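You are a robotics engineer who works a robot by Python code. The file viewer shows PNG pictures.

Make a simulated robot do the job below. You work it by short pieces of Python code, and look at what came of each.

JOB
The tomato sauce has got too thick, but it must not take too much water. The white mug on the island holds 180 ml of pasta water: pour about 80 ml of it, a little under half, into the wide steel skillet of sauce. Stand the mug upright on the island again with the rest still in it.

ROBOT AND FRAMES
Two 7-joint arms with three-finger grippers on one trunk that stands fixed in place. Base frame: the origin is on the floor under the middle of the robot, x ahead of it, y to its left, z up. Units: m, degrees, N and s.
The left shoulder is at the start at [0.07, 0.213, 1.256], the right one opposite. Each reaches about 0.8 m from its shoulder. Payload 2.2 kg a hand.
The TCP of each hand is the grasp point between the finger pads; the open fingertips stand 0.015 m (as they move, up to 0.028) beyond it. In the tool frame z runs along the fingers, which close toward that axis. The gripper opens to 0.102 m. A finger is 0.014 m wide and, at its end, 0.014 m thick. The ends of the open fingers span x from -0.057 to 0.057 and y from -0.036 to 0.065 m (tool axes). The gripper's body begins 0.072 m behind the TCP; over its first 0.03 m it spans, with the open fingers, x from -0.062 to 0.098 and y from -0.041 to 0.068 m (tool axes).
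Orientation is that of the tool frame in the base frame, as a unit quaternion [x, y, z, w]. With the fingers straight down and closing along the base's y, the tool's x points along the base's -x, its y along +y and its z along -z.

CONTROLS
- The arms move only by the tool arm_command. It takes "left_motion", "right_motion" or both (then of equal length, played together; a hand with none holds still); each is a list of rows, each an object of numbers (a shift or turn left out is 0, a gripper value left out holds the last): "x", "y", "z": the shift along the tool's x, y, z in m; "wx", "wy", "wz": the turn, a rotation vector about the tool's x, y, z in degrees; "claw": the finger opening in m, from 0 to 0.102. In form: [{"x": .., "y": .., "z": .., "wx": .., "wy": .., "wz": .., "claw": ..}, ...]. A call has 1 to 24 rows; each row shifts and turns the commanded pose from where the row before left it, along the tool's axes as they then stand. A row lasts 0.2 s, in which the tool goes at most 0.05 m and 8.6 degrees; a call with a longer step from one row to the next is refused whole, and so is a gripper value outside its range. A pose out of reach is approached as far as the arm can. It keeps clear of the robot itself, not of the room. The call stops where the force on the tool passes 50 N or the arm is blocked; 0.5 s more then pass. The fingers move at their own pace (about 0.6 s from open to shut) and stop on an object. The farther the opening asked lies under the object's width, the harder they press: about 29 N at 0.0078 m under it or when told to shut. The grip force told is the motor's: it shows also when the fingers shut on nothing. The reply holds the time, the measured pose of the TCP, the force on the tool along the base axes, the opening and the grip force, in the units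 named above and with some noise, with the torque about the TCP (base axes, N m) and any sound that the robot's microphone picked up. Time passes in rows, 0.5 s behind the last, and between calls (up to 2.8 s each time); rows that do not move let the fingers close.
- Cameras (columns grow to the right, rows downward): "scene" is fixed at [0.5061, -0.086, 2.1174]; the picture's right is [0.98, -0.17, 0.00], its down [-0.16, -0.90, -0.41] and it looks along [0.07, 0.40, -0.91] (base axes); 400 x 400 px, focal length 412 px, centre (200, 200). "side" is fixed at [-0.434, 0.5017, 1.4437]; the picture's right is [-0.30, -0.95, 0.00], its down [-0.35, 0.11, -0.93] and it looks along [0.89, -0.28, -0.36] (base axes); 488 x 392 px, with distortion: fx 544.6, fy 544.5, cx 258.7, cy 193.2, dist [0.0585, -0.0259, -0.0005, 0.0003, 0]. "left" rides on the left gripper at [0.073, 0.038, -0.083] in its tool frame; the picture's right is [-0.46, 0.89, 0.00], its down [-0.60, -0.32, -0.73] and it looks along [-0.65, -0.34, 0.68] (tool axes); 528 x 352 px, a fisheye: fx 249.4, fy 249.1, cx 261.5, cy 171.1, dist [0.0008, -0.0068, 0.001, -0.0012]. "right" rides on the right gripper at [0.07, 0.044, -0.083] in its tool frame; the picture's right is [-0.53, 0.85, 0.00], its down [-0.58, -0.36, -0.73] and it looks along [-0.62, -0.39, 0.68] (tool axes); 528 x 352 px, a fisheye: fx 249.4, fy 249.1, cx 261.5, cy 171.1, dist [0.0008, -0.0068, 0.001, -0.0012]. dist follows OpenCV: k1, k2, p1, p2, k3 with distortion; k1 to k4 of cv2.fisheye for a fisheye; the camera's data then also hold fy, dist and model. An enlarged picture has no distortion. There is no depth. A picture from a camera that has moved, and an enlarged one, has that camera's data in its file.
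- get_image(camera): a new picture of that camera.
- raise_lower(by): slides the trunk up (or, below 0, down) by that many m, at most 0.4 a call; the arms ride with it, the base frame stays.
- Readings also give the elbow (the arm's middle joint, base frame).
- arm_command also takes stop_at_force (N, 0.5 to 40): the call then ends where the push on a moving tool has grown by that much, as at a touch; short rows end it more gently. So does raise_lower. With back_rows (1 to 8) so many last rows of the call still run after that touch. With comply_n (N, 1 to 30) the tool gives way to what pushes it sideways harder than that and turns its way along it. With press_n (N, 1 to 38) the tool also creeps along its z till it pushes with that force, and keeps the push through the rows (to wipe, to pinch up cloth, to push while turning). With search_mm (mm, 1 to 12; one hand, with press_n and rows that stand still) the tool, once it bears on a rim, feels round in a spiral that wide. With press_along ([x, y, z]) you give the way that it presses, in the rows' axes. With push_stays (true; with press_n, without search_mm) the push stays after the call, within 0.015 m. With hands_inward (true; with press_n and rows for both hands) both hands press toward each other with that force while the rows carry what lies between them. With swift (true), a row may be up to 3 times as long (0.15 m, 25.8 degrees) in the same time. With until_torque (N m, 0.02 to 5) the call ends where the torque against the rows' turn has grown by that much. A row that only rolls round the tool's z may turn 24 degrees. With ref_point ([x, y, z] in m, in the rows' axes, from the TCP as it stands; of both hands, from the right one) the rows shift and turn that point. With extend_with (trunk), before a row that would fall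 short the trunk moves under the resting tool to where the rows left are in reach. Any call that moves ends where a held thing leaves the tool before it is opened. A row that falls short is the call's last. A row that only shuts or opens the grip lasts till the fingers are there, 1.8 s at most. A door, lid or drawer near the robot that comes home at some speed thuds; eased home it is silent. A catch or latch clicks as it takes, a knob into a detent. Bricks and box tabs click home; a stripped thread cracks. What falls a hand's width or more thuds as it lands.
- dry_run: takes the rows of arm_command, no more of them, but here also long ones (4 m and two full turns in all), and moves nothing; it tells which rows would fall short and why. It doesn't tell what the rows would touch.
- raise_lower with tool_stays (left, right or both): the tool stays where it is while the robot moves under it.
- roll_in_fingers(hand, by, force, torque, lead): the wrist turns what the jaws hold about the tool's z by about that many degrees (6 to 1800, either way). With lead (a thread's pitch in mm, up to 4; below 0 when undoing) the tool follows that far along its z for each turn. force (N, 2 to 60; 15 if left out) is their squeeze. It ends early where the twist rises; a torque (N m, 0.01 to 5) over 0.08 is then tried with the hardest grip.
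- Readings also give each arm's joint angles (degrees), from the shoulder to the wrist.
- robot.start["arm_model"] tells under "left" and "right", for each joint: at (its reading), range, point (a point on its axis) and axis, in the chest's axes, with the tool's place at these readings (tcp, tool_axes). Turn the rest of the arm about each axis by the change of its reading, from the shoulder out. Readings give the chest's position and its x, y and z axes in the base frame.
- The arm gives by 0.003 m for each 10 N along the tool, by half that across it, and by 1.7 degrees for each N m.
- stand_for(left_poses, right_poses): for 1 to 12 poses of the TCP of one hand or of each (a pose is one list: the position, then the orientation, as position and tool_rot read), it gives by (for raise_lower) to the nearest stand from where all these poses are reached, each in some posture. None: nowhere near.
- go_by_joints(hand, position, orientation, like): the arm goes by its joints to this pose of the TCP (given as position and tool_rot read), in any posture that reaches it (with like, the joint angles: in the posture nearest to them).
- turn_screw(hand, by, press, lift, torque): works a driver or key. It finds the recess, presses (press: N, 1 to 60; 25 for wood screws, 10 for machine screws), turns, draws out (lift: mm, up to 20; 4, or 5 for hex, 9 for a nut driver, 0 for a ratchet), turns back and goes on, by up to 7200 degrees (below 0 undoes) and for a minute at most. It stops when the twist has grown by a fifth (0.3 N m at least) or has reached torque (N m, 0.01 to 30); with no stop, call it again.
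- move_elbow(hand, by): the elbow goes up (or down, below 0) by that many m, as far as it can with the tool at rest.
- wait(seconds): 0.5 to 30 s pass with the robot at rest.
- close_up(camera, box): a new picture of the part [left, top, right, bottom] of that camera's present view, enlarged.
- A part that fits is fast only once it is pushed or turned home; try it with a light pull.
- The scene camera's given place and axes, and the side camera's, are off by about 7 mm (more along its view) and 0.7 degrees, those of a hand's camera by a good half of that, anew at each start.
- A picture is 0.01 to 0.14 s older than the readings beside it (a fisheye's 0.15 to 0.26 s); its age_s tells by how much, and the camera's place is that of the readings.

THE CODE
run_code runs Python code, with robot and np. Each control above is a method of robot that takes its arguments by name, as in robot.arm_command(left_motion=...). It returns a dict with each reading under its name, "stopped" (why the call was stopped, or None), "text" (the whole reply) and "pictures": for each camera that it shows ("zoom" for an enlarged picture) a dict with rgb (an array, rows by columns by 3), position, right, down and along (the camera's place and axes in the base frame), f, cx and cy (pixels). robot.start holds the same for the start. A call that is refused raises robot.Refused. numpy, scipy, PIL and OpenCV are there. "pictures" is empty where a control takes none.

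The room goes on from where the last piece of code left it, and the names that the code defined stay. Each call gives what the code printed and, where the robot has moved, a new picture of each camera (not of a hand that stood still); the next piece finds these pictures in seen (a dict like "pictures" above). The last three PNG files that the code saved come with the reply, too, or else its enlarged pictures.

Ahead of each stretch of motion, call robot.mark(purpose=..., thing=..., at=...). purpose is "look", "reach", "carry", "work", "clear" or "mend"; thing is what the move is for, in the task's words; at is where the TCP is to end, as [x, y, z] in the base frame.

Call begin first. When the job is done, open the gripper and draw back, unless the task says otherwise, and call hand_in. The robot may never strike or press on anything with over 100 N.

Request:
begin()

```text
The code runs in /workdir/runs/start0.
time: 0.0
left_position: [0.331, 0.4452, 1.3771]
left_tool_rot: [0.0, 1.0, 0.0, 0.0]
left_ft_force: [-0.2, 0.4, -0.5]
left_wrist_torque: [0.01, -0.02, 0.0]
left_width: 0.1001
left_gripper_force: 0.0
left_joint angles: [4.7, 132.2, 14.8, 79.3, 131.3, -112.7, 2.0]
left_elbow: [0.0811, 0.434, 1.4673]
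right_position: [0.3487, 0.0302, 1.3487]
right_tool_rot: [-0.001, 1.0, 0.0, 0.0]
right_ft_force: [0.0, 0.2, 0.2]
right_wrist_torque: [0.01, 0.04, 0.0]
right_width: 0.0993
right_gripper_force: 0.1
right_joint angles: [122.5, 5.2, -69.2, 80.9, -58.4, 115.2, -91.0]
right_elbow: [0.317, -0.2129, 1.4258]
trunk travel left (down, up): [-0.794, 0.146]
chest position: [0.0002, 0.0012, 1.2555]
chest axes: [[1.0, 0.0, 0.0], [0.0, 1.0, 0.0], [0.0, 0.0, 1.0]]
at 0 s; pictures: scene, right, left, side
```

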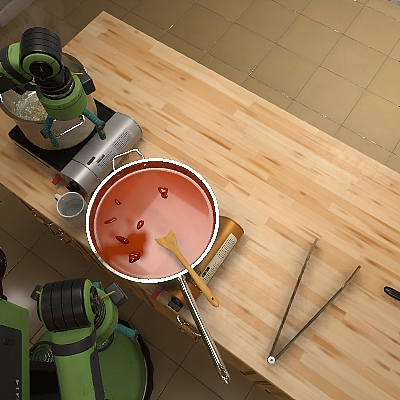

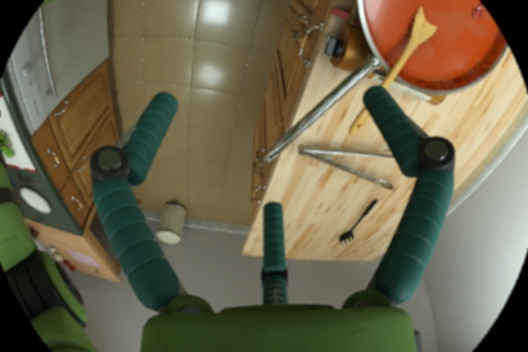

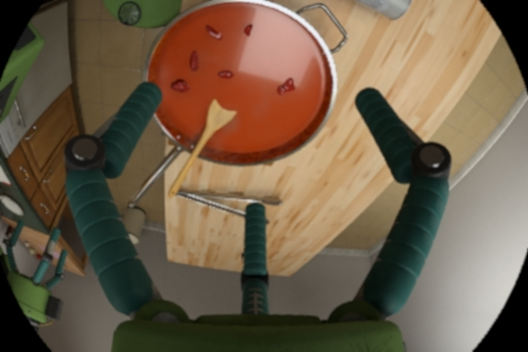

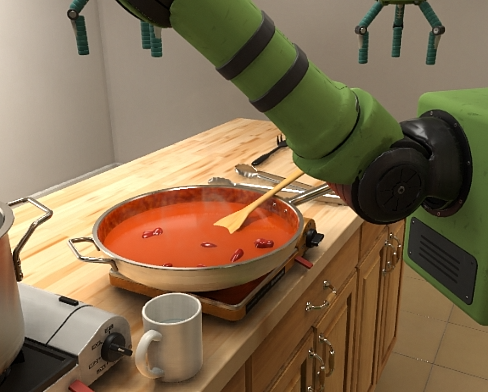

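```python
import json
from PIL import Image
print(robot.start.keys())
print(robot.start['arm_model'])
for k,p in robot.start['pictures'].items():
    print(k,{a:b for a,b in p.items() if a!='rgb'})
z1=robot.close_up(camera='scene',box=[40,175,106,241])['pictures']['zoom']
z2=robot.close_up(camera='side',box=[115,280,225,390])['pictures']['zoom']
z3=robot.close_up(camera='scene',box=[0,80,260,340])['pictures']['zoom']
for z in (z1,z2,z3): print(z['rgb'].shape,{a:b for a,b in z.items() if a!='rgb'})
```

```text
dict_keys(['stopped', 'text', 'time', 'left_position', 'left_tool_rot', 'left_ft_force', 'left_wrist_torque', 'left_width', 'left_gripper_force', 'left_joint angles', 'left_elbow', 'right_position', 'right_tool_rot', 'right_ft_force', 'right_wrist_torque', 'right_width', 'right_gripper_force', 'right_joint angles', 'right_elbow', 'trunk travel left (down, up)', 'chest position', 'chest axes', 'pictures', 'arm_model'])
{'left': {'at': [4.66, 132.2, 14.8, 79.33, 131.28, -112.73, 1.96], 'range': [[-66.0, 170.0], [-23.0, 147.0], [-147.0, 147.0], [2.0, 144.0], [-164.0, 164.0], [-115.0, 115.0], [-172.0, 172.0]], 'point': [[0.07, 0.1462, 0.0], [0.07, 0.2133, 0.0], [0.0651, 0.2803, 0.0606], [0.0808, 0.4318, 0.2096], [0.1563, 0.4508, 0.2615], [0.3309, 0.4449, 0.3346], [0.3309, 0.4449, 0.2796]], 'axis': [[0.0, -1.0, 0.0], [0.9967, 0.0, 0.0812], [0.0545, -0.7408, -0.6695], [0.3127, 0.6494, -0.6931], [-0.9218, 0.0315, -0.3864], [-0.0341, -0.9994, 0.0001], [0.0, 0.0001, 1.0]], 'slides': [False, False, False, False, False, False, False], 'tcp': [0.3309, 0.4448, 0.1211], 'tool_axes': [[-1.0, 0.0, 0.0], [0.0, 1.0, -0.0001], [0.0, -0.0001, -1.0]]}, 'right': {'at': [122.54, 5.2, -69.22, 80.87, -58.4, 115.16, -90.97], 'range': [[-66.0, 170.0], [-23.0, 147.0], [-147.0, 147.0], [2.0, 144.0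], [-164.0, 164.0], [-115.0, 115.0], [-172.0, 172.0]], 'point': [[0.07, -0.1462, 0.0], [0.07, -0.2133, 0.0], [0.146, -0.2215, 0.0485], [0.3198, -0.2138, 0.1715], [0.3455, -0.14, 0.223], [0.3484, 0.0313, 0.3035], [0.3484, 0.0313, 0.2485]], 'axis': [[0.0, -1.0, 0.0], [0.5379, 0.0, -0.843], [0.8395, -0.0906, 0.5357], [-0.53, -0.3533, 0.7709], [0.0153, 0.9049, 0.4253], [-0.9999, 0.0169, 0.0], [0.0, 0.0001, -1.0]], 'slides': [False, False, False, False, False, False, False], 'tcp': [0.3484, 0.0313, 0.09], 'tool_axes': [[-1.0, 0.0, 0.0], [0.0, 1.0, 0.0001], [0.0, 0.0001, -1.0]]}}
scene {'position': array([ 0.5061, -0.086 ,  2.1174]), 'right': array([ 0.9849, -0.1729,  0.    ]), 'down': array([-0.1578, -0.8989, -0.4087]), 'along': array([ 0.0707,  0.4026, -0.9127]), 'f': 411.7, 'cx': 200.0, 'cy': 200.0, 'age_s': 0.093}
right {'position': array([0.2796, 0.0748, 1.429 ]), 'right': array([ 0.5361,  0.8441, -0.0011]), 'down': array([ 0.5754, -0.3646,  0.7321]), 'along': array([ 0.6176, -0.3931, -0.6812]), 'f': 249.4, 'cx': 261.5, 'cy': 171.1, 'fy': 249.1, 'dist': array([ 0.0008, -0.0068,  0.001 , -0.0012]), 'model': 'fisheye', 'age_s': 0.216}
left {'position': array([0.2573, 0.484 , 1.4602]), 'right': array([ 0.4653,  0.8852, -0.0014]), 'down': array([ 0.6046, -0.3166,  0.7309]), 'along': array([ 0.6465, -0.341 , -0.6825]), 'f': 249.4, 'cx': 261.5, 'cy': 171.1, 'fy': 249.1, 'dist': array([ 0.0008, -0.0068,  0.001 , -0.0012]), 'model': 'fisheye', 'age_s': 0.221}
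side {'position': array([-0.434 ,  0.5017,  1.4437]), 'right': array([-0.3023, -0.9532,  0.    ]), 'down': array([-0.3456,  0.1096, -0.932 ]), 'along': array([ 0.8884, -0.2817, -0.3625]), 'f': 544.6, 'cx': 258.7, 'cy': 193.2, 'fy': 544.5, 'dist': array([ 0.0585, -0.0259, -0.0005,  0.0003,  0.    ]), 'model': 'radial', 'age_s': 0.098}
(400, 400, 3) {'position': array([ 0.5061, -0.086 ,  2.1174]), 'right': array([ 0.9849, -0.1729,  0.    ]), 'down': array([-0.1578, -0.8989, -0.4087]), 'along': array([ 0.0707,  0.4026, -0.9127]), 'f': 2495.0, 'cx': 969.7, 'cy': 151.5, 'age_s': 0.093}
(392, 488, 3) {'position': array([-0.434 ,  0.5017,  1.4437]), 'right': array([-0.3023, -0.9532,  0.    ]), 'down': array([-0.3456,  0.1096, -0.932 ]), 'along': array([ 0.8884, -0.2817, -0.3625]), 'f': 1955.7, 'cx': 560.8, 'cy': -310.5, 'age_s': 0.098}
(400, 400, 3) {'position': array([ 0.5061, -0.086 ,  2.1174]), 'right': array([ 0.9849, -0.1729,  0.    ]), 'down': array([-0.1578, -0.8989, -0.4087]), 'along': array([ 0.0707,  0.4026, -0.9127]), 'f': 633.3, 'cx': 307.7, 'cy': 184.6, 'age_s': 0.093}
at 0 s; pictures: 002_zoom.png, 003_zoom.png, 004_zoom.png
```

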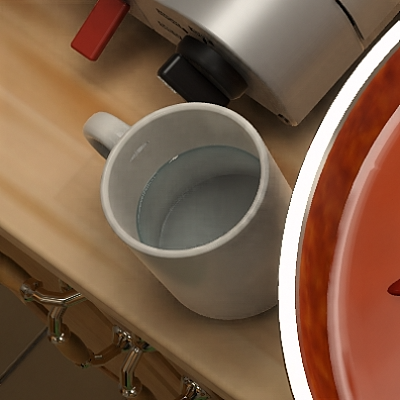

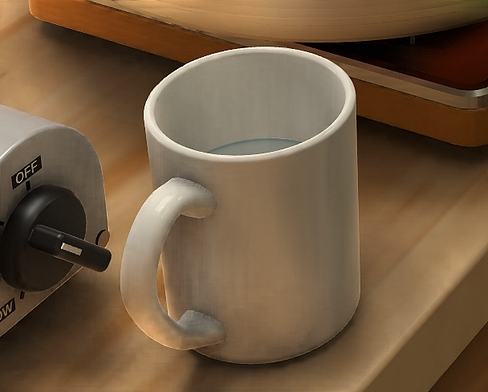

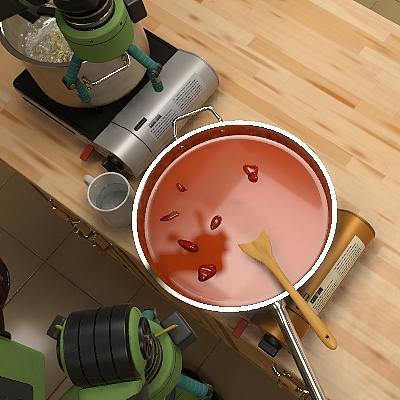

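```python
import cv2
from PIL import ImageDraw
from scipy.spatial.transform import Rotation as Ro
from scipy.optimize import least_squares
def ray(c,u,v):
    fy=c.get('fy',c['f'])
    K=np.array([[c['f'],0,c['cx']],[0,fy,c['cy']],[0,0,1.]])
    if c.get('model')=='fisheye':
        x,y=cv2.fisheye.undistortPoints(np.array([[[u,v]]],float),K,np.array(c['dist'],float))[0,0]
    elif c.get('model')=='radial':
        x,y=cv2.undistortPoints(np.array([[[u,v]]],float),K,np.array(c['dist'],float))[0,0]
    else: x,y=(u-c['cx'])/c['f'],(v-c['cy'])/fy
    d=x*c['right']+y*c['down']+c['along']
    return d/np.linalg.norm(d)
def proj(c,P):
    P=np.atleast_2d(P)-c['position']
    Q=np.stack([P@c['right'],P@c['down'],P@c['along']],1)
    fy=c.get('fy',c['f'])
    if c.get('model')=='fisheye':
        r=np.hypot(Q[:,0],Q[:,1]);th=np.arctan2(r,Q[:,2]);k=c['dist']
        td=th*(1+k[0]*th**2+k[1]*th**4+k[2]*th**6+k[3]*th**8)
        x=Q[:,0]/r*td;y=Q[:,1]/r*td
    else:
        x=Q[:,0]/Q[:,2];y=Q[:,1]/Q[:,2]
        if c.get('model')=='radial':
            k1,k2,p1,p2,k3=c['dist'];r2=x*x+y*y;s=1+k1*r2+k2*r2*r2
            x,y=x*s+2*p1*x*y+p2*(r2+2*x*x),y*s+p1*(r2+2*y*y)+2*p2*x*y
    return np.stack([x*c['f']+c['cx'],y*fy+c['cy']],1)
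def onz(c,u,v,z):
    d=ray(c,u,v);return c['position']+d*(z-c['position'][2])/d[2]
def tri(*obs):
    A=np.zeros((3,3));b=np.zeros(3)
    for c,u,v in obs:
        d=ray(c,u,v);M=np.eye(3)-np.outer(d,d);A+=M;b+=M@c['position']
    P=np.linalg.solve(A,b)
    return P,[float(np.linalg.norm(np.cross(P-c['position'],ray(c,u,v)))) for c,u,v in obs]
def show(c,name,s=2.5,pts=None,grid=True):
    im=Image.fromarray(c['rgb']);w,h=im.size
    im=im.resize((int(w*s),int(h*s)),Image.BICUBIC);d=ImageDraw.Draw(im)
    if grid:
        for x in range(0,w,50):
            d.text((x*s+2,0),str(x),fill=(0,255,255))
            for y in range(0,h,50):
                d.line([x*s-3,y*s,x*s+3,y*s],fill=(0,255,255));d.line([x*s,y*s-3,x*s,y*s+3],fill=(0,255,255))
        for y in range(0,h,50): d.text((0,y*s+2),str(y),fill=(0,255,255))
    if pts is not None:
        for u,v in proj(c,pts): d.ellipse([u*s-1,v*s-1,u*s+1,v*s+1],fill=(255,0,255))
    im.save(name)
show(z1,'a.png');show(z2,'b.png');show(z3,'c.png')
```

```text
at 0 s; pictures: a.png, b.png, c.png
```

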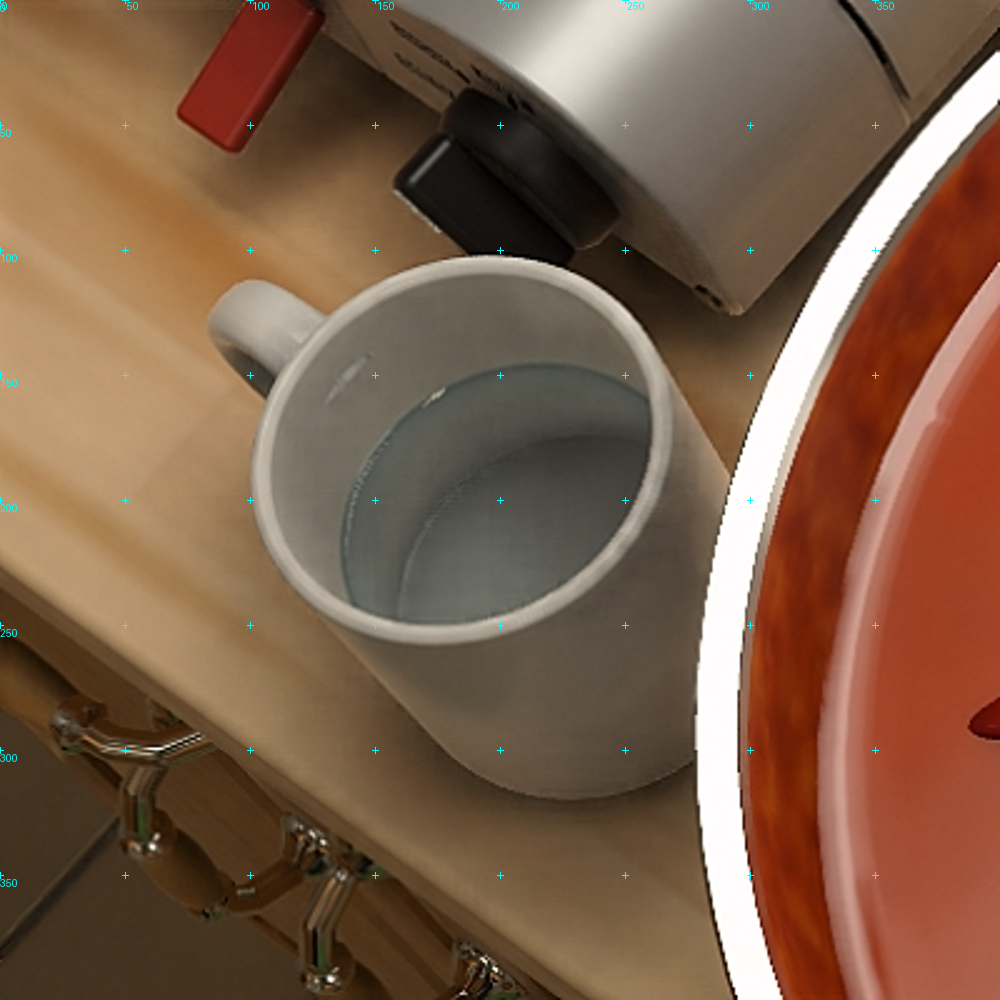

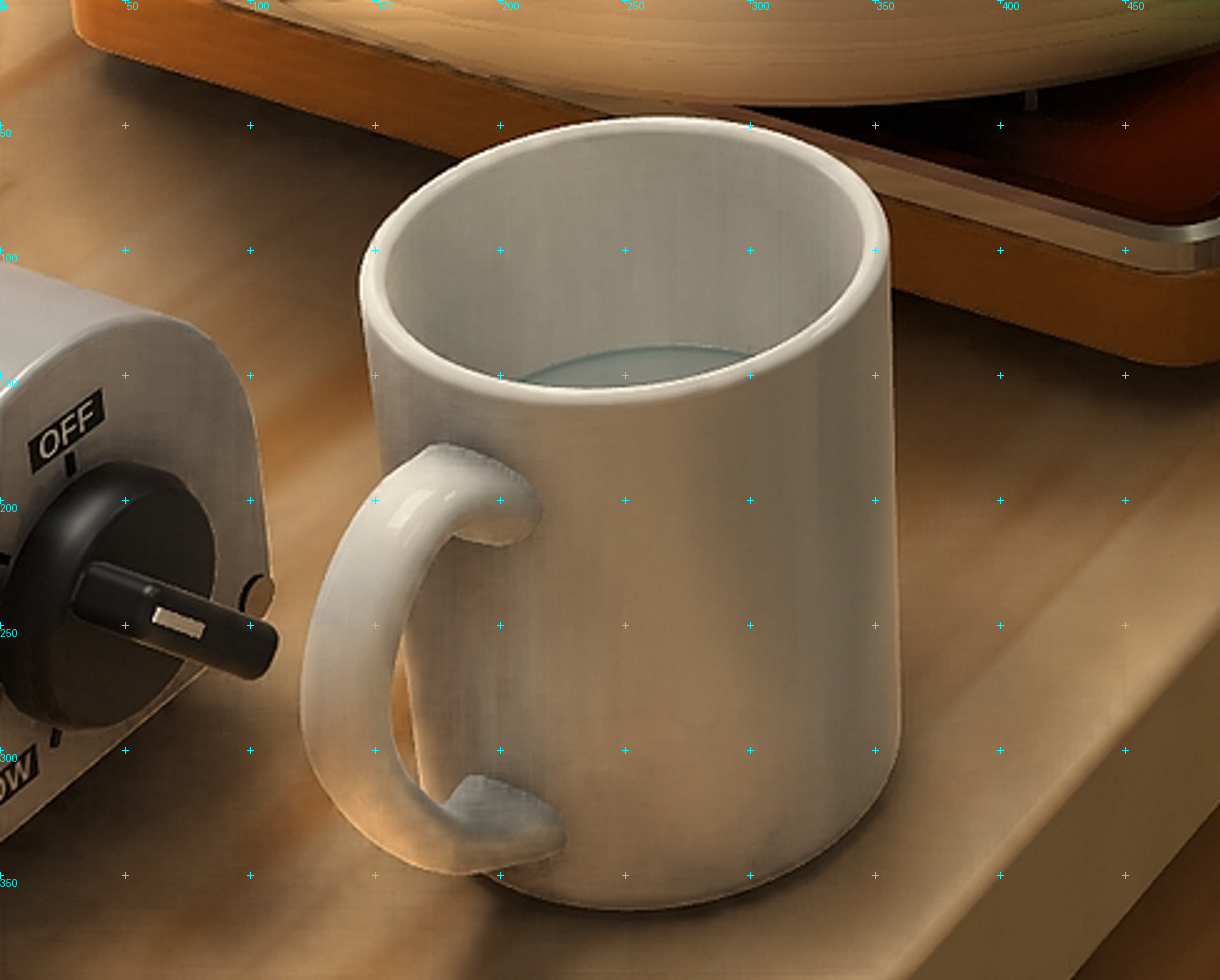

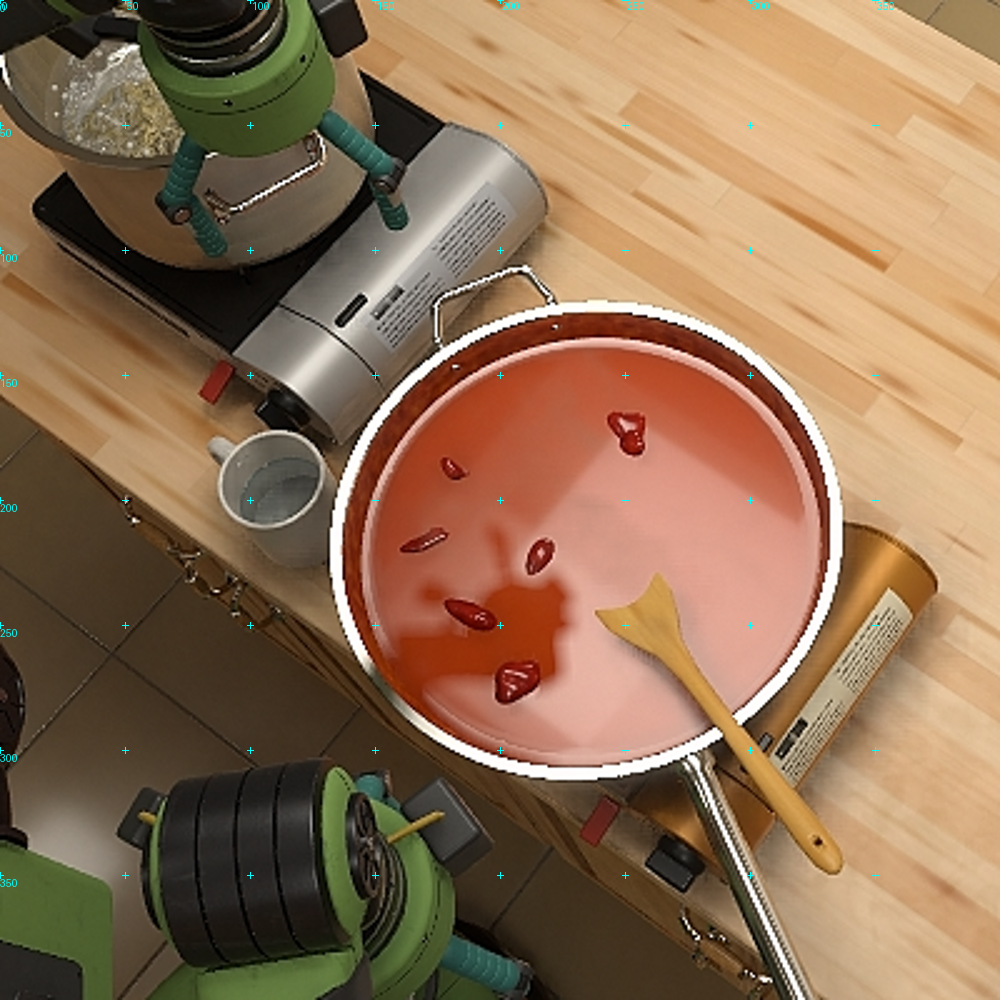

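```python
np.set_printoptions(precision=4,suppress=True,linewidth=150)
S=lambda L:np.array(L,float)/2.5
rimA=S([(251,475),(266,400),(326,318),(400,272),(490,255),(570,270),(640,325),(672,410),(660,500),(600,582),(520,630),(440,644),(360,630),(285,570)])
rimB=S([(360,285),(385,220),(460,160),(560,127),(670,117),(780,132),(860,175),(890,240),(850,325),(760,378),(600,405),(480,392),(390,345)])
inA=S([(272,470),(290,395),(340,330),(410,288),(490,274),(570,292),(625,340),(651,420),(635,500),(585,568),(515,610),(440,624),(365,610),(300,555)])
inB=S([(386,285),(410,228),(470,177),(560,143),(670,131),(770,145),(840,185),(866,240),(835,305),(755,356),(600,387),(490,373),(410,330)])
botA=S([(450,752),(500,785),(570,800),(640,790),(690,765)])
botB=S([(490,877),(550,902),(630,911),(720,900),(800,868),(865,815),(898,755)])
watA=S([(352,603),(341,540),(355,475),(395,422),(450,385),(540,363),(600,373),(648,398)])
watB=S([(520,379),(570,360),(620,349),(680,344),(750,353)])
def circ(c,pts,z):
    P=np.array([onz(c,u,v,z) for u,v in pts])[:,:2]
    r=least_squares(lambda p:np.hypot(*(P-p[:2]).T)-p[2],[*P.mean(0),0.04])
    return r.x,np.abs(r.fun).max()
for z in (0.98,0.99,1.0,1.01,1.02,1.03):
    print(z,circ(z1,rimA,z),circ(z2,rimB,z),circ(z1,inA,z)[0],circ(z2,inB,z)[0])
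z4=robot.close_up(camera='side',box=[0,140,340,392])['pictures']['zoom']
z5=robot.close_up(camera='scene',box=[0,40,160,200])['pictures']['zoom']
show(z4,'a.png');show(z5,'b.png');show(robot.start['pictures']['left'],'c.png')
```

```text
0.98 (array([0.2077, 0.4685, 0.042 ]), np.float64(0.0006332469808551164)) (array([0.2823, 0.4123, 0.0443]), np.float64(0.0007736225082929232)) [0.2075 0.4686 0.0377] [0.2824 0.4122 0.0395]
0.99 (array([0.2103, 0.4636, 0.0416]), np.float64(0.000627679484634179)) (array([0.2668, 0.4142, 0.0434]), np.float64(0.0007569388228514246)) [0.2101 0.4637 0.0374] [0.267  0.4141 0.0386]
1.0 (array([0.2129, 0.4588, 0.0412]), np.float64(0.0006221119884673998)) (array([0.2514, 0.4162, 0.0424]), np.float64(0.0007402551373075911)) [0.2128 0.4588 0.0371] [0.2515 0.416  0.0378]
1.01 (array([0.2155, 0.4539, 0.0409]), np.float64(0.0006165444923671923)) (array([0.2359, 0.4181, 0.0415]), np.float64(0.000723571451813218)) [0.2154 0.454  0.0367] [0.2361 0.418  0.0369]
1.02 (array([0.2182, 0.449 , 0.0405]), np.float64(0.0006109769962115152)) (array([0.2205, 0.42  , 0.0405]), np.float64(0.0007068877663327783)) [0.218  0.4491 0.0364] [0.2206 0.4199 0.0361]
1.03 (array([0.2208, 0.4441, 0.0401]), np.float64(0.0006054095000177853)) (array([0.205 , 0.422 , 0.0396]), np.float64(0.000690204080828552)) [0.2206 0.4442 0.0361] [0.2052 0.4218 0.0352]
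at 0 s; pictures: a.png, b.png, c.png
```

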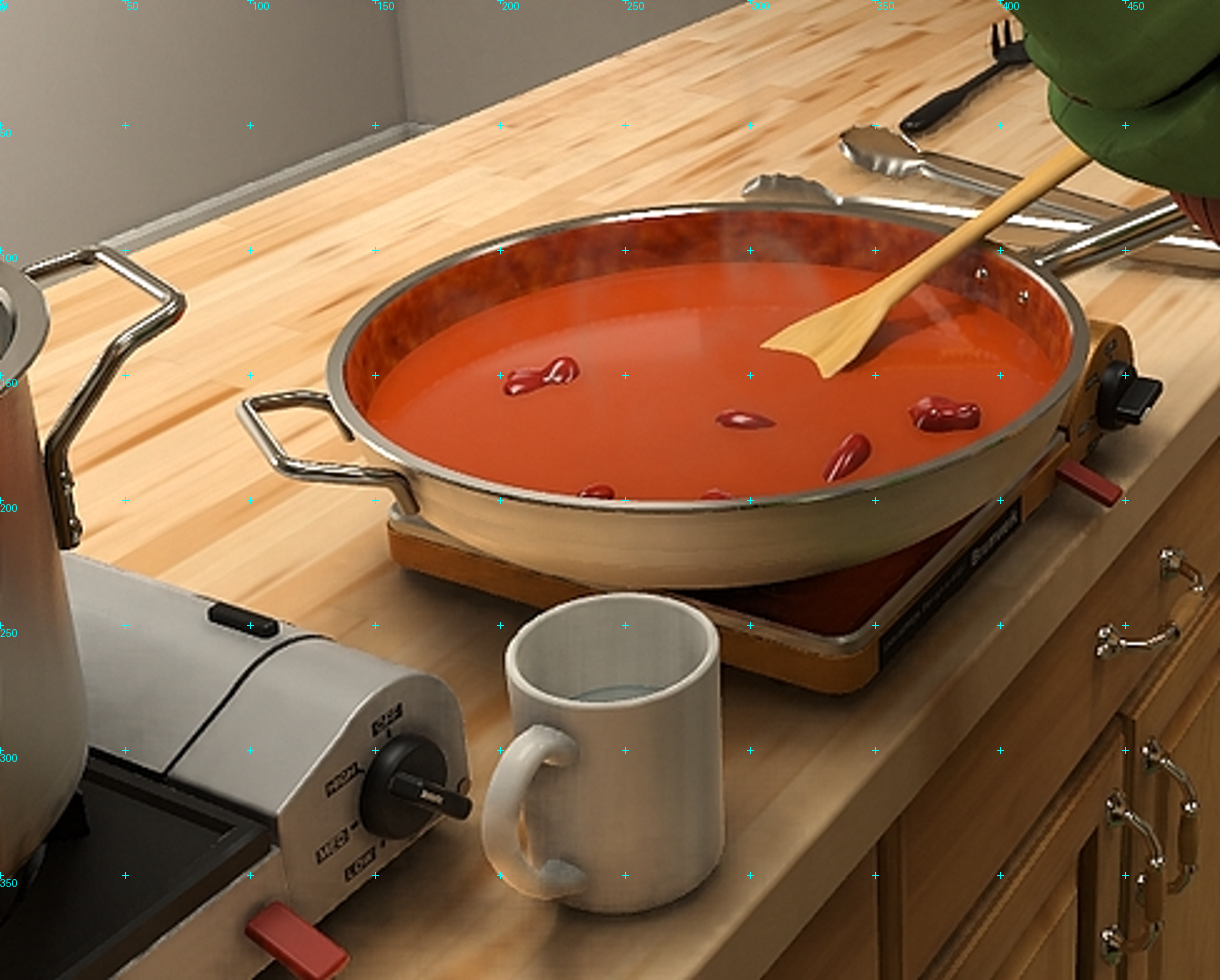

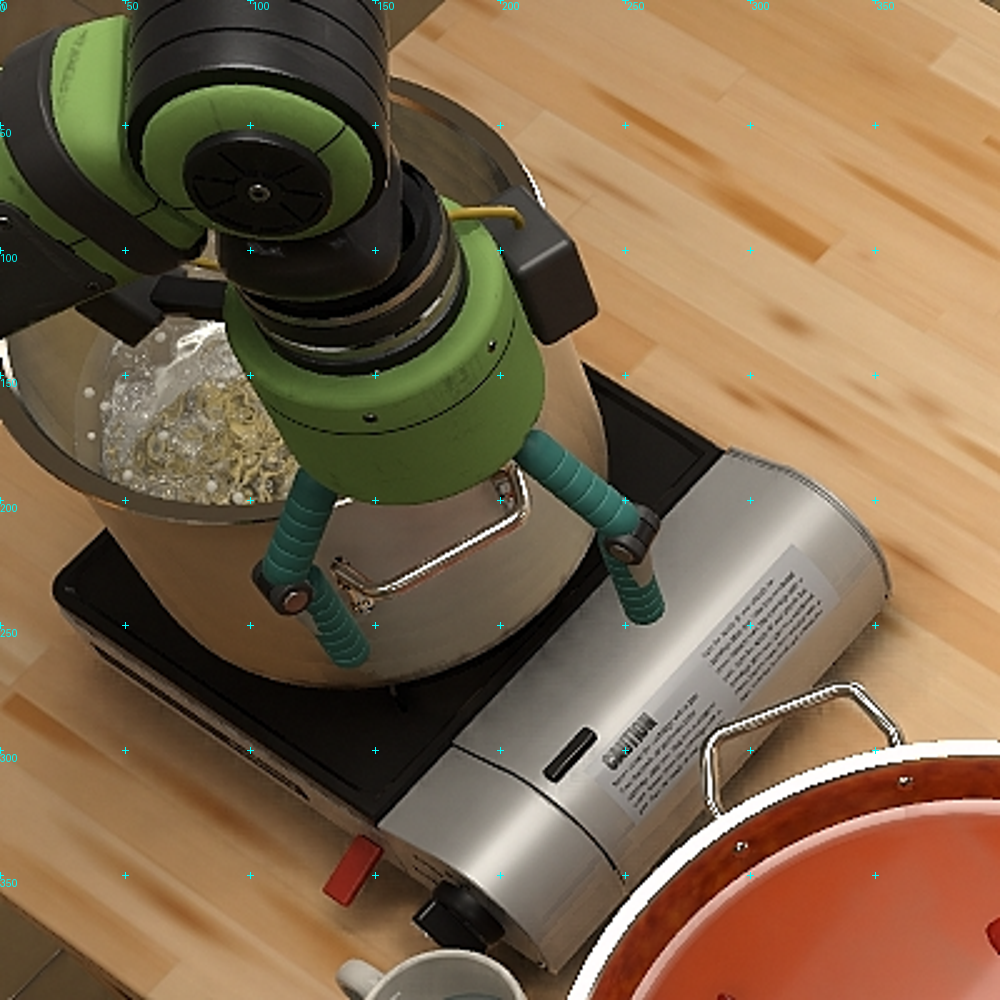

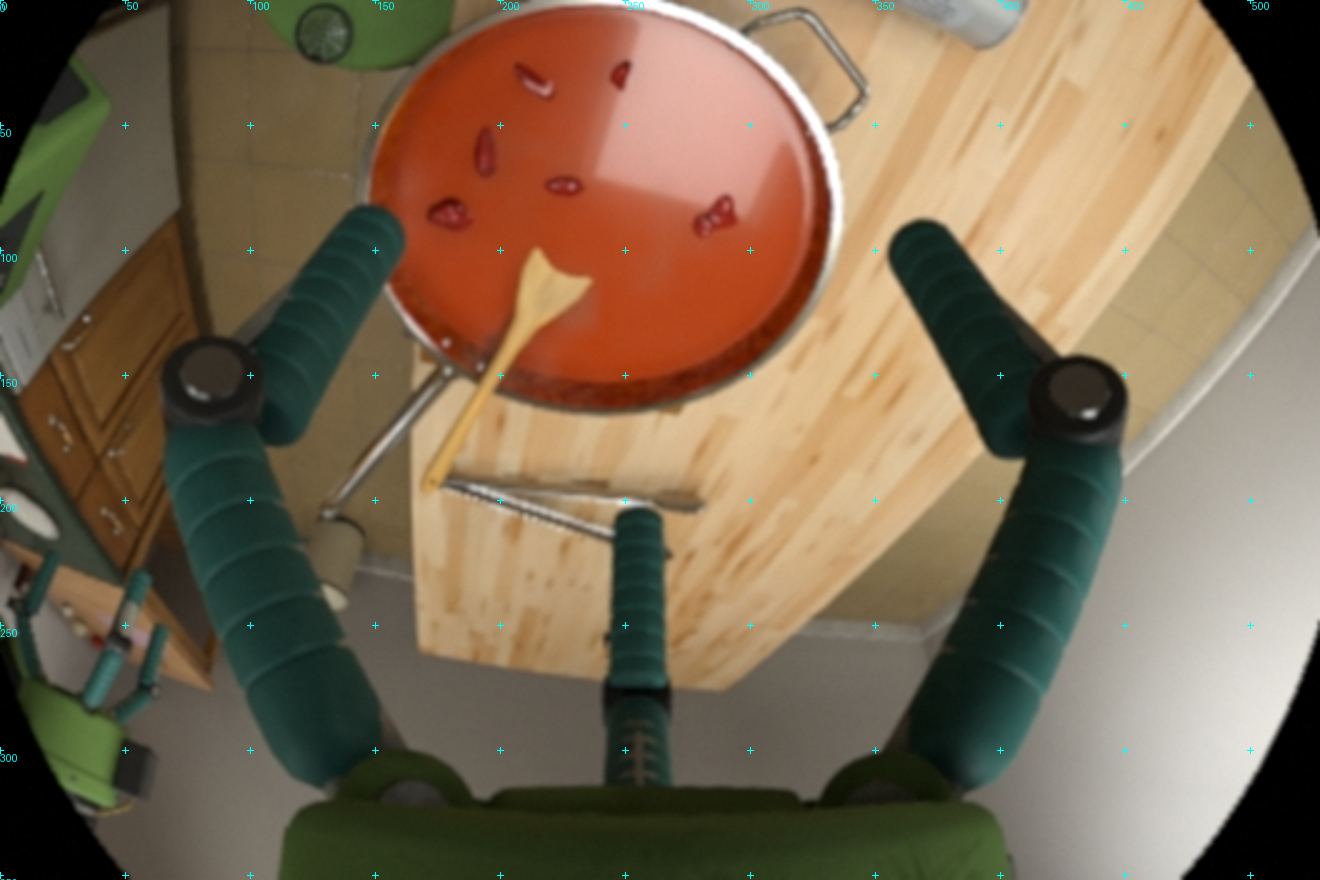

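```python
z6=robot.close_up(camera='side',box=[55,0,185,100])['pictures']['zoom']
z7=robot.close_up(camera='side',box=[335,0,465,100])['pictures']['zoom']
show(z6,'a.png');show(z7,'b.png');show(robot.start['pictures']['right'],'c.png')
```

```text
at 0 s; pictures: a.png, b.png, c.png
```

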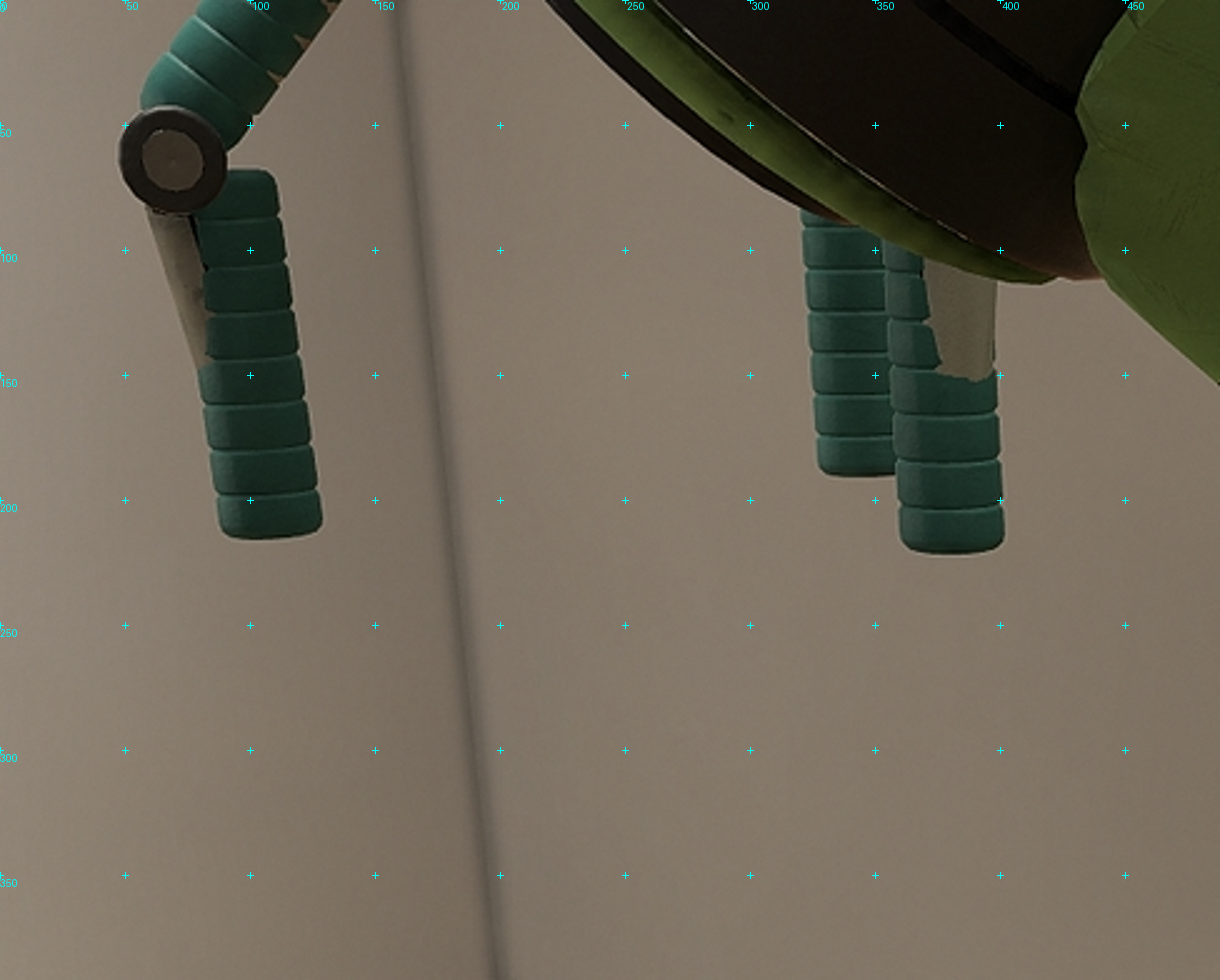

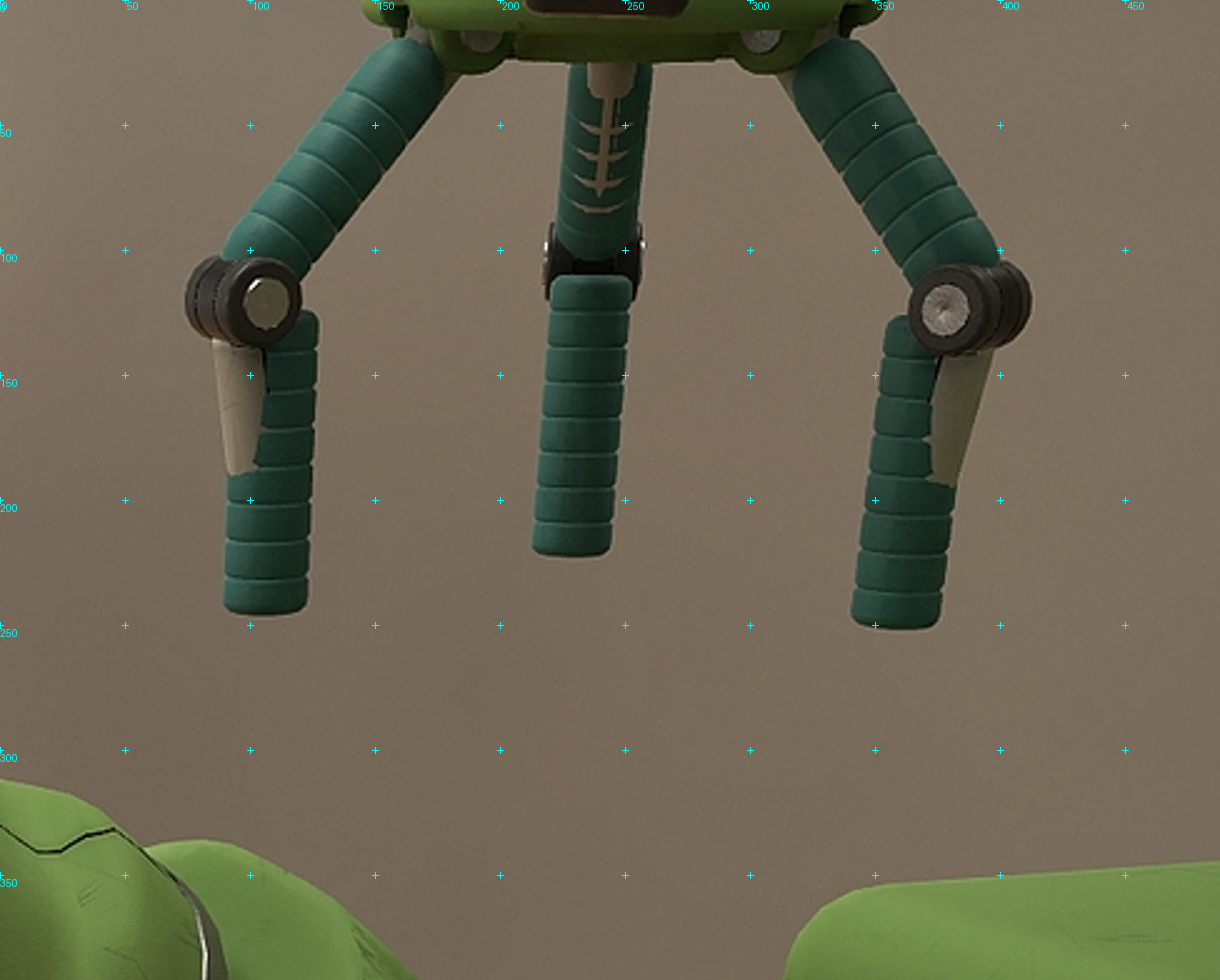

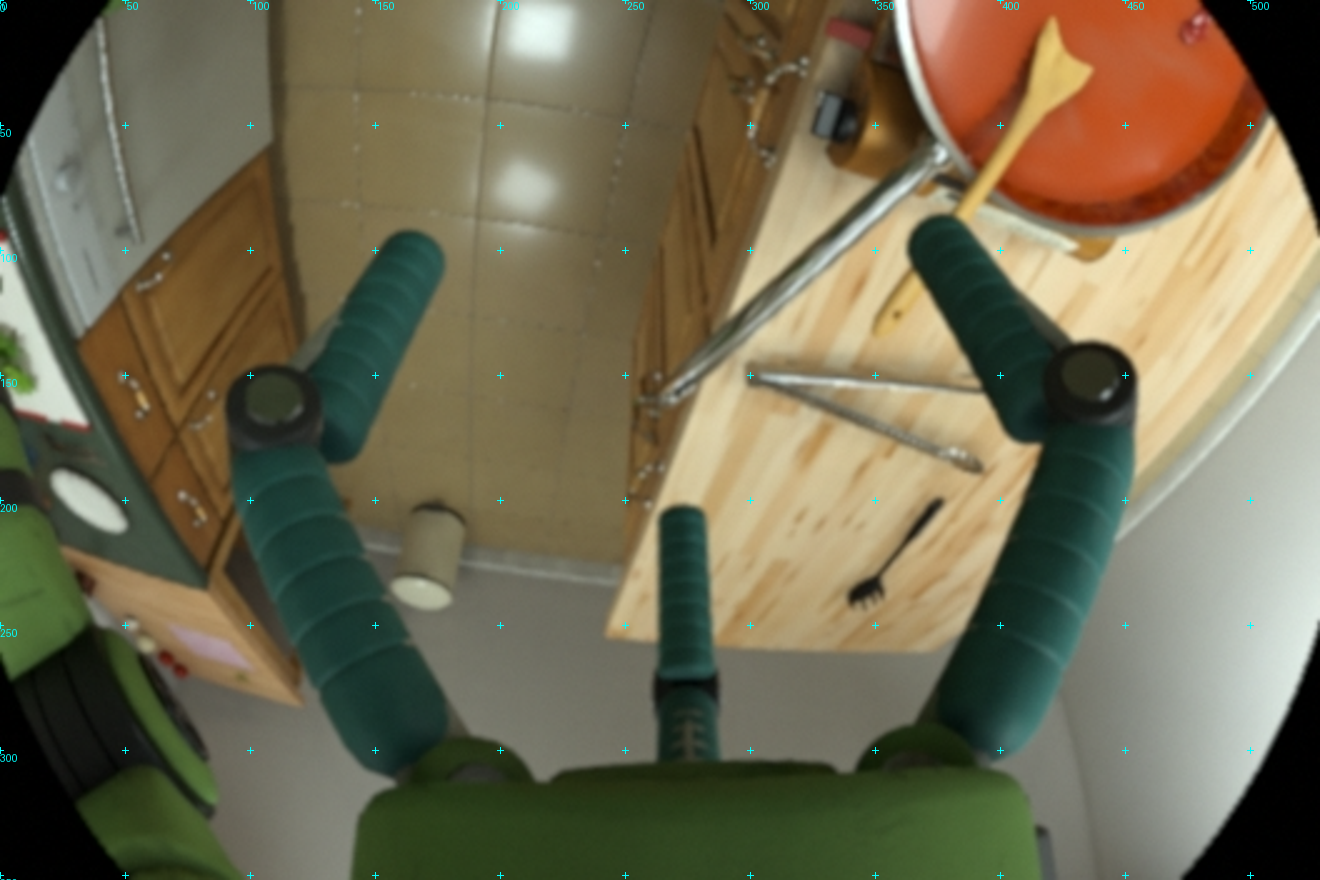

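```python
z8=robot.close_up(camera='left',box=[110,0,400,215])['pictures']['zoom']
z9=robot.close_up(camera='right',box=[280,0,520,170])['pictures']['zoom']
show(z8,'a.png');show(z9,'b.png');show(robot.start['pictures']['scene'],'c.png')
```

```text
at 0 s; pictures: a.png, b.png, c.png
```

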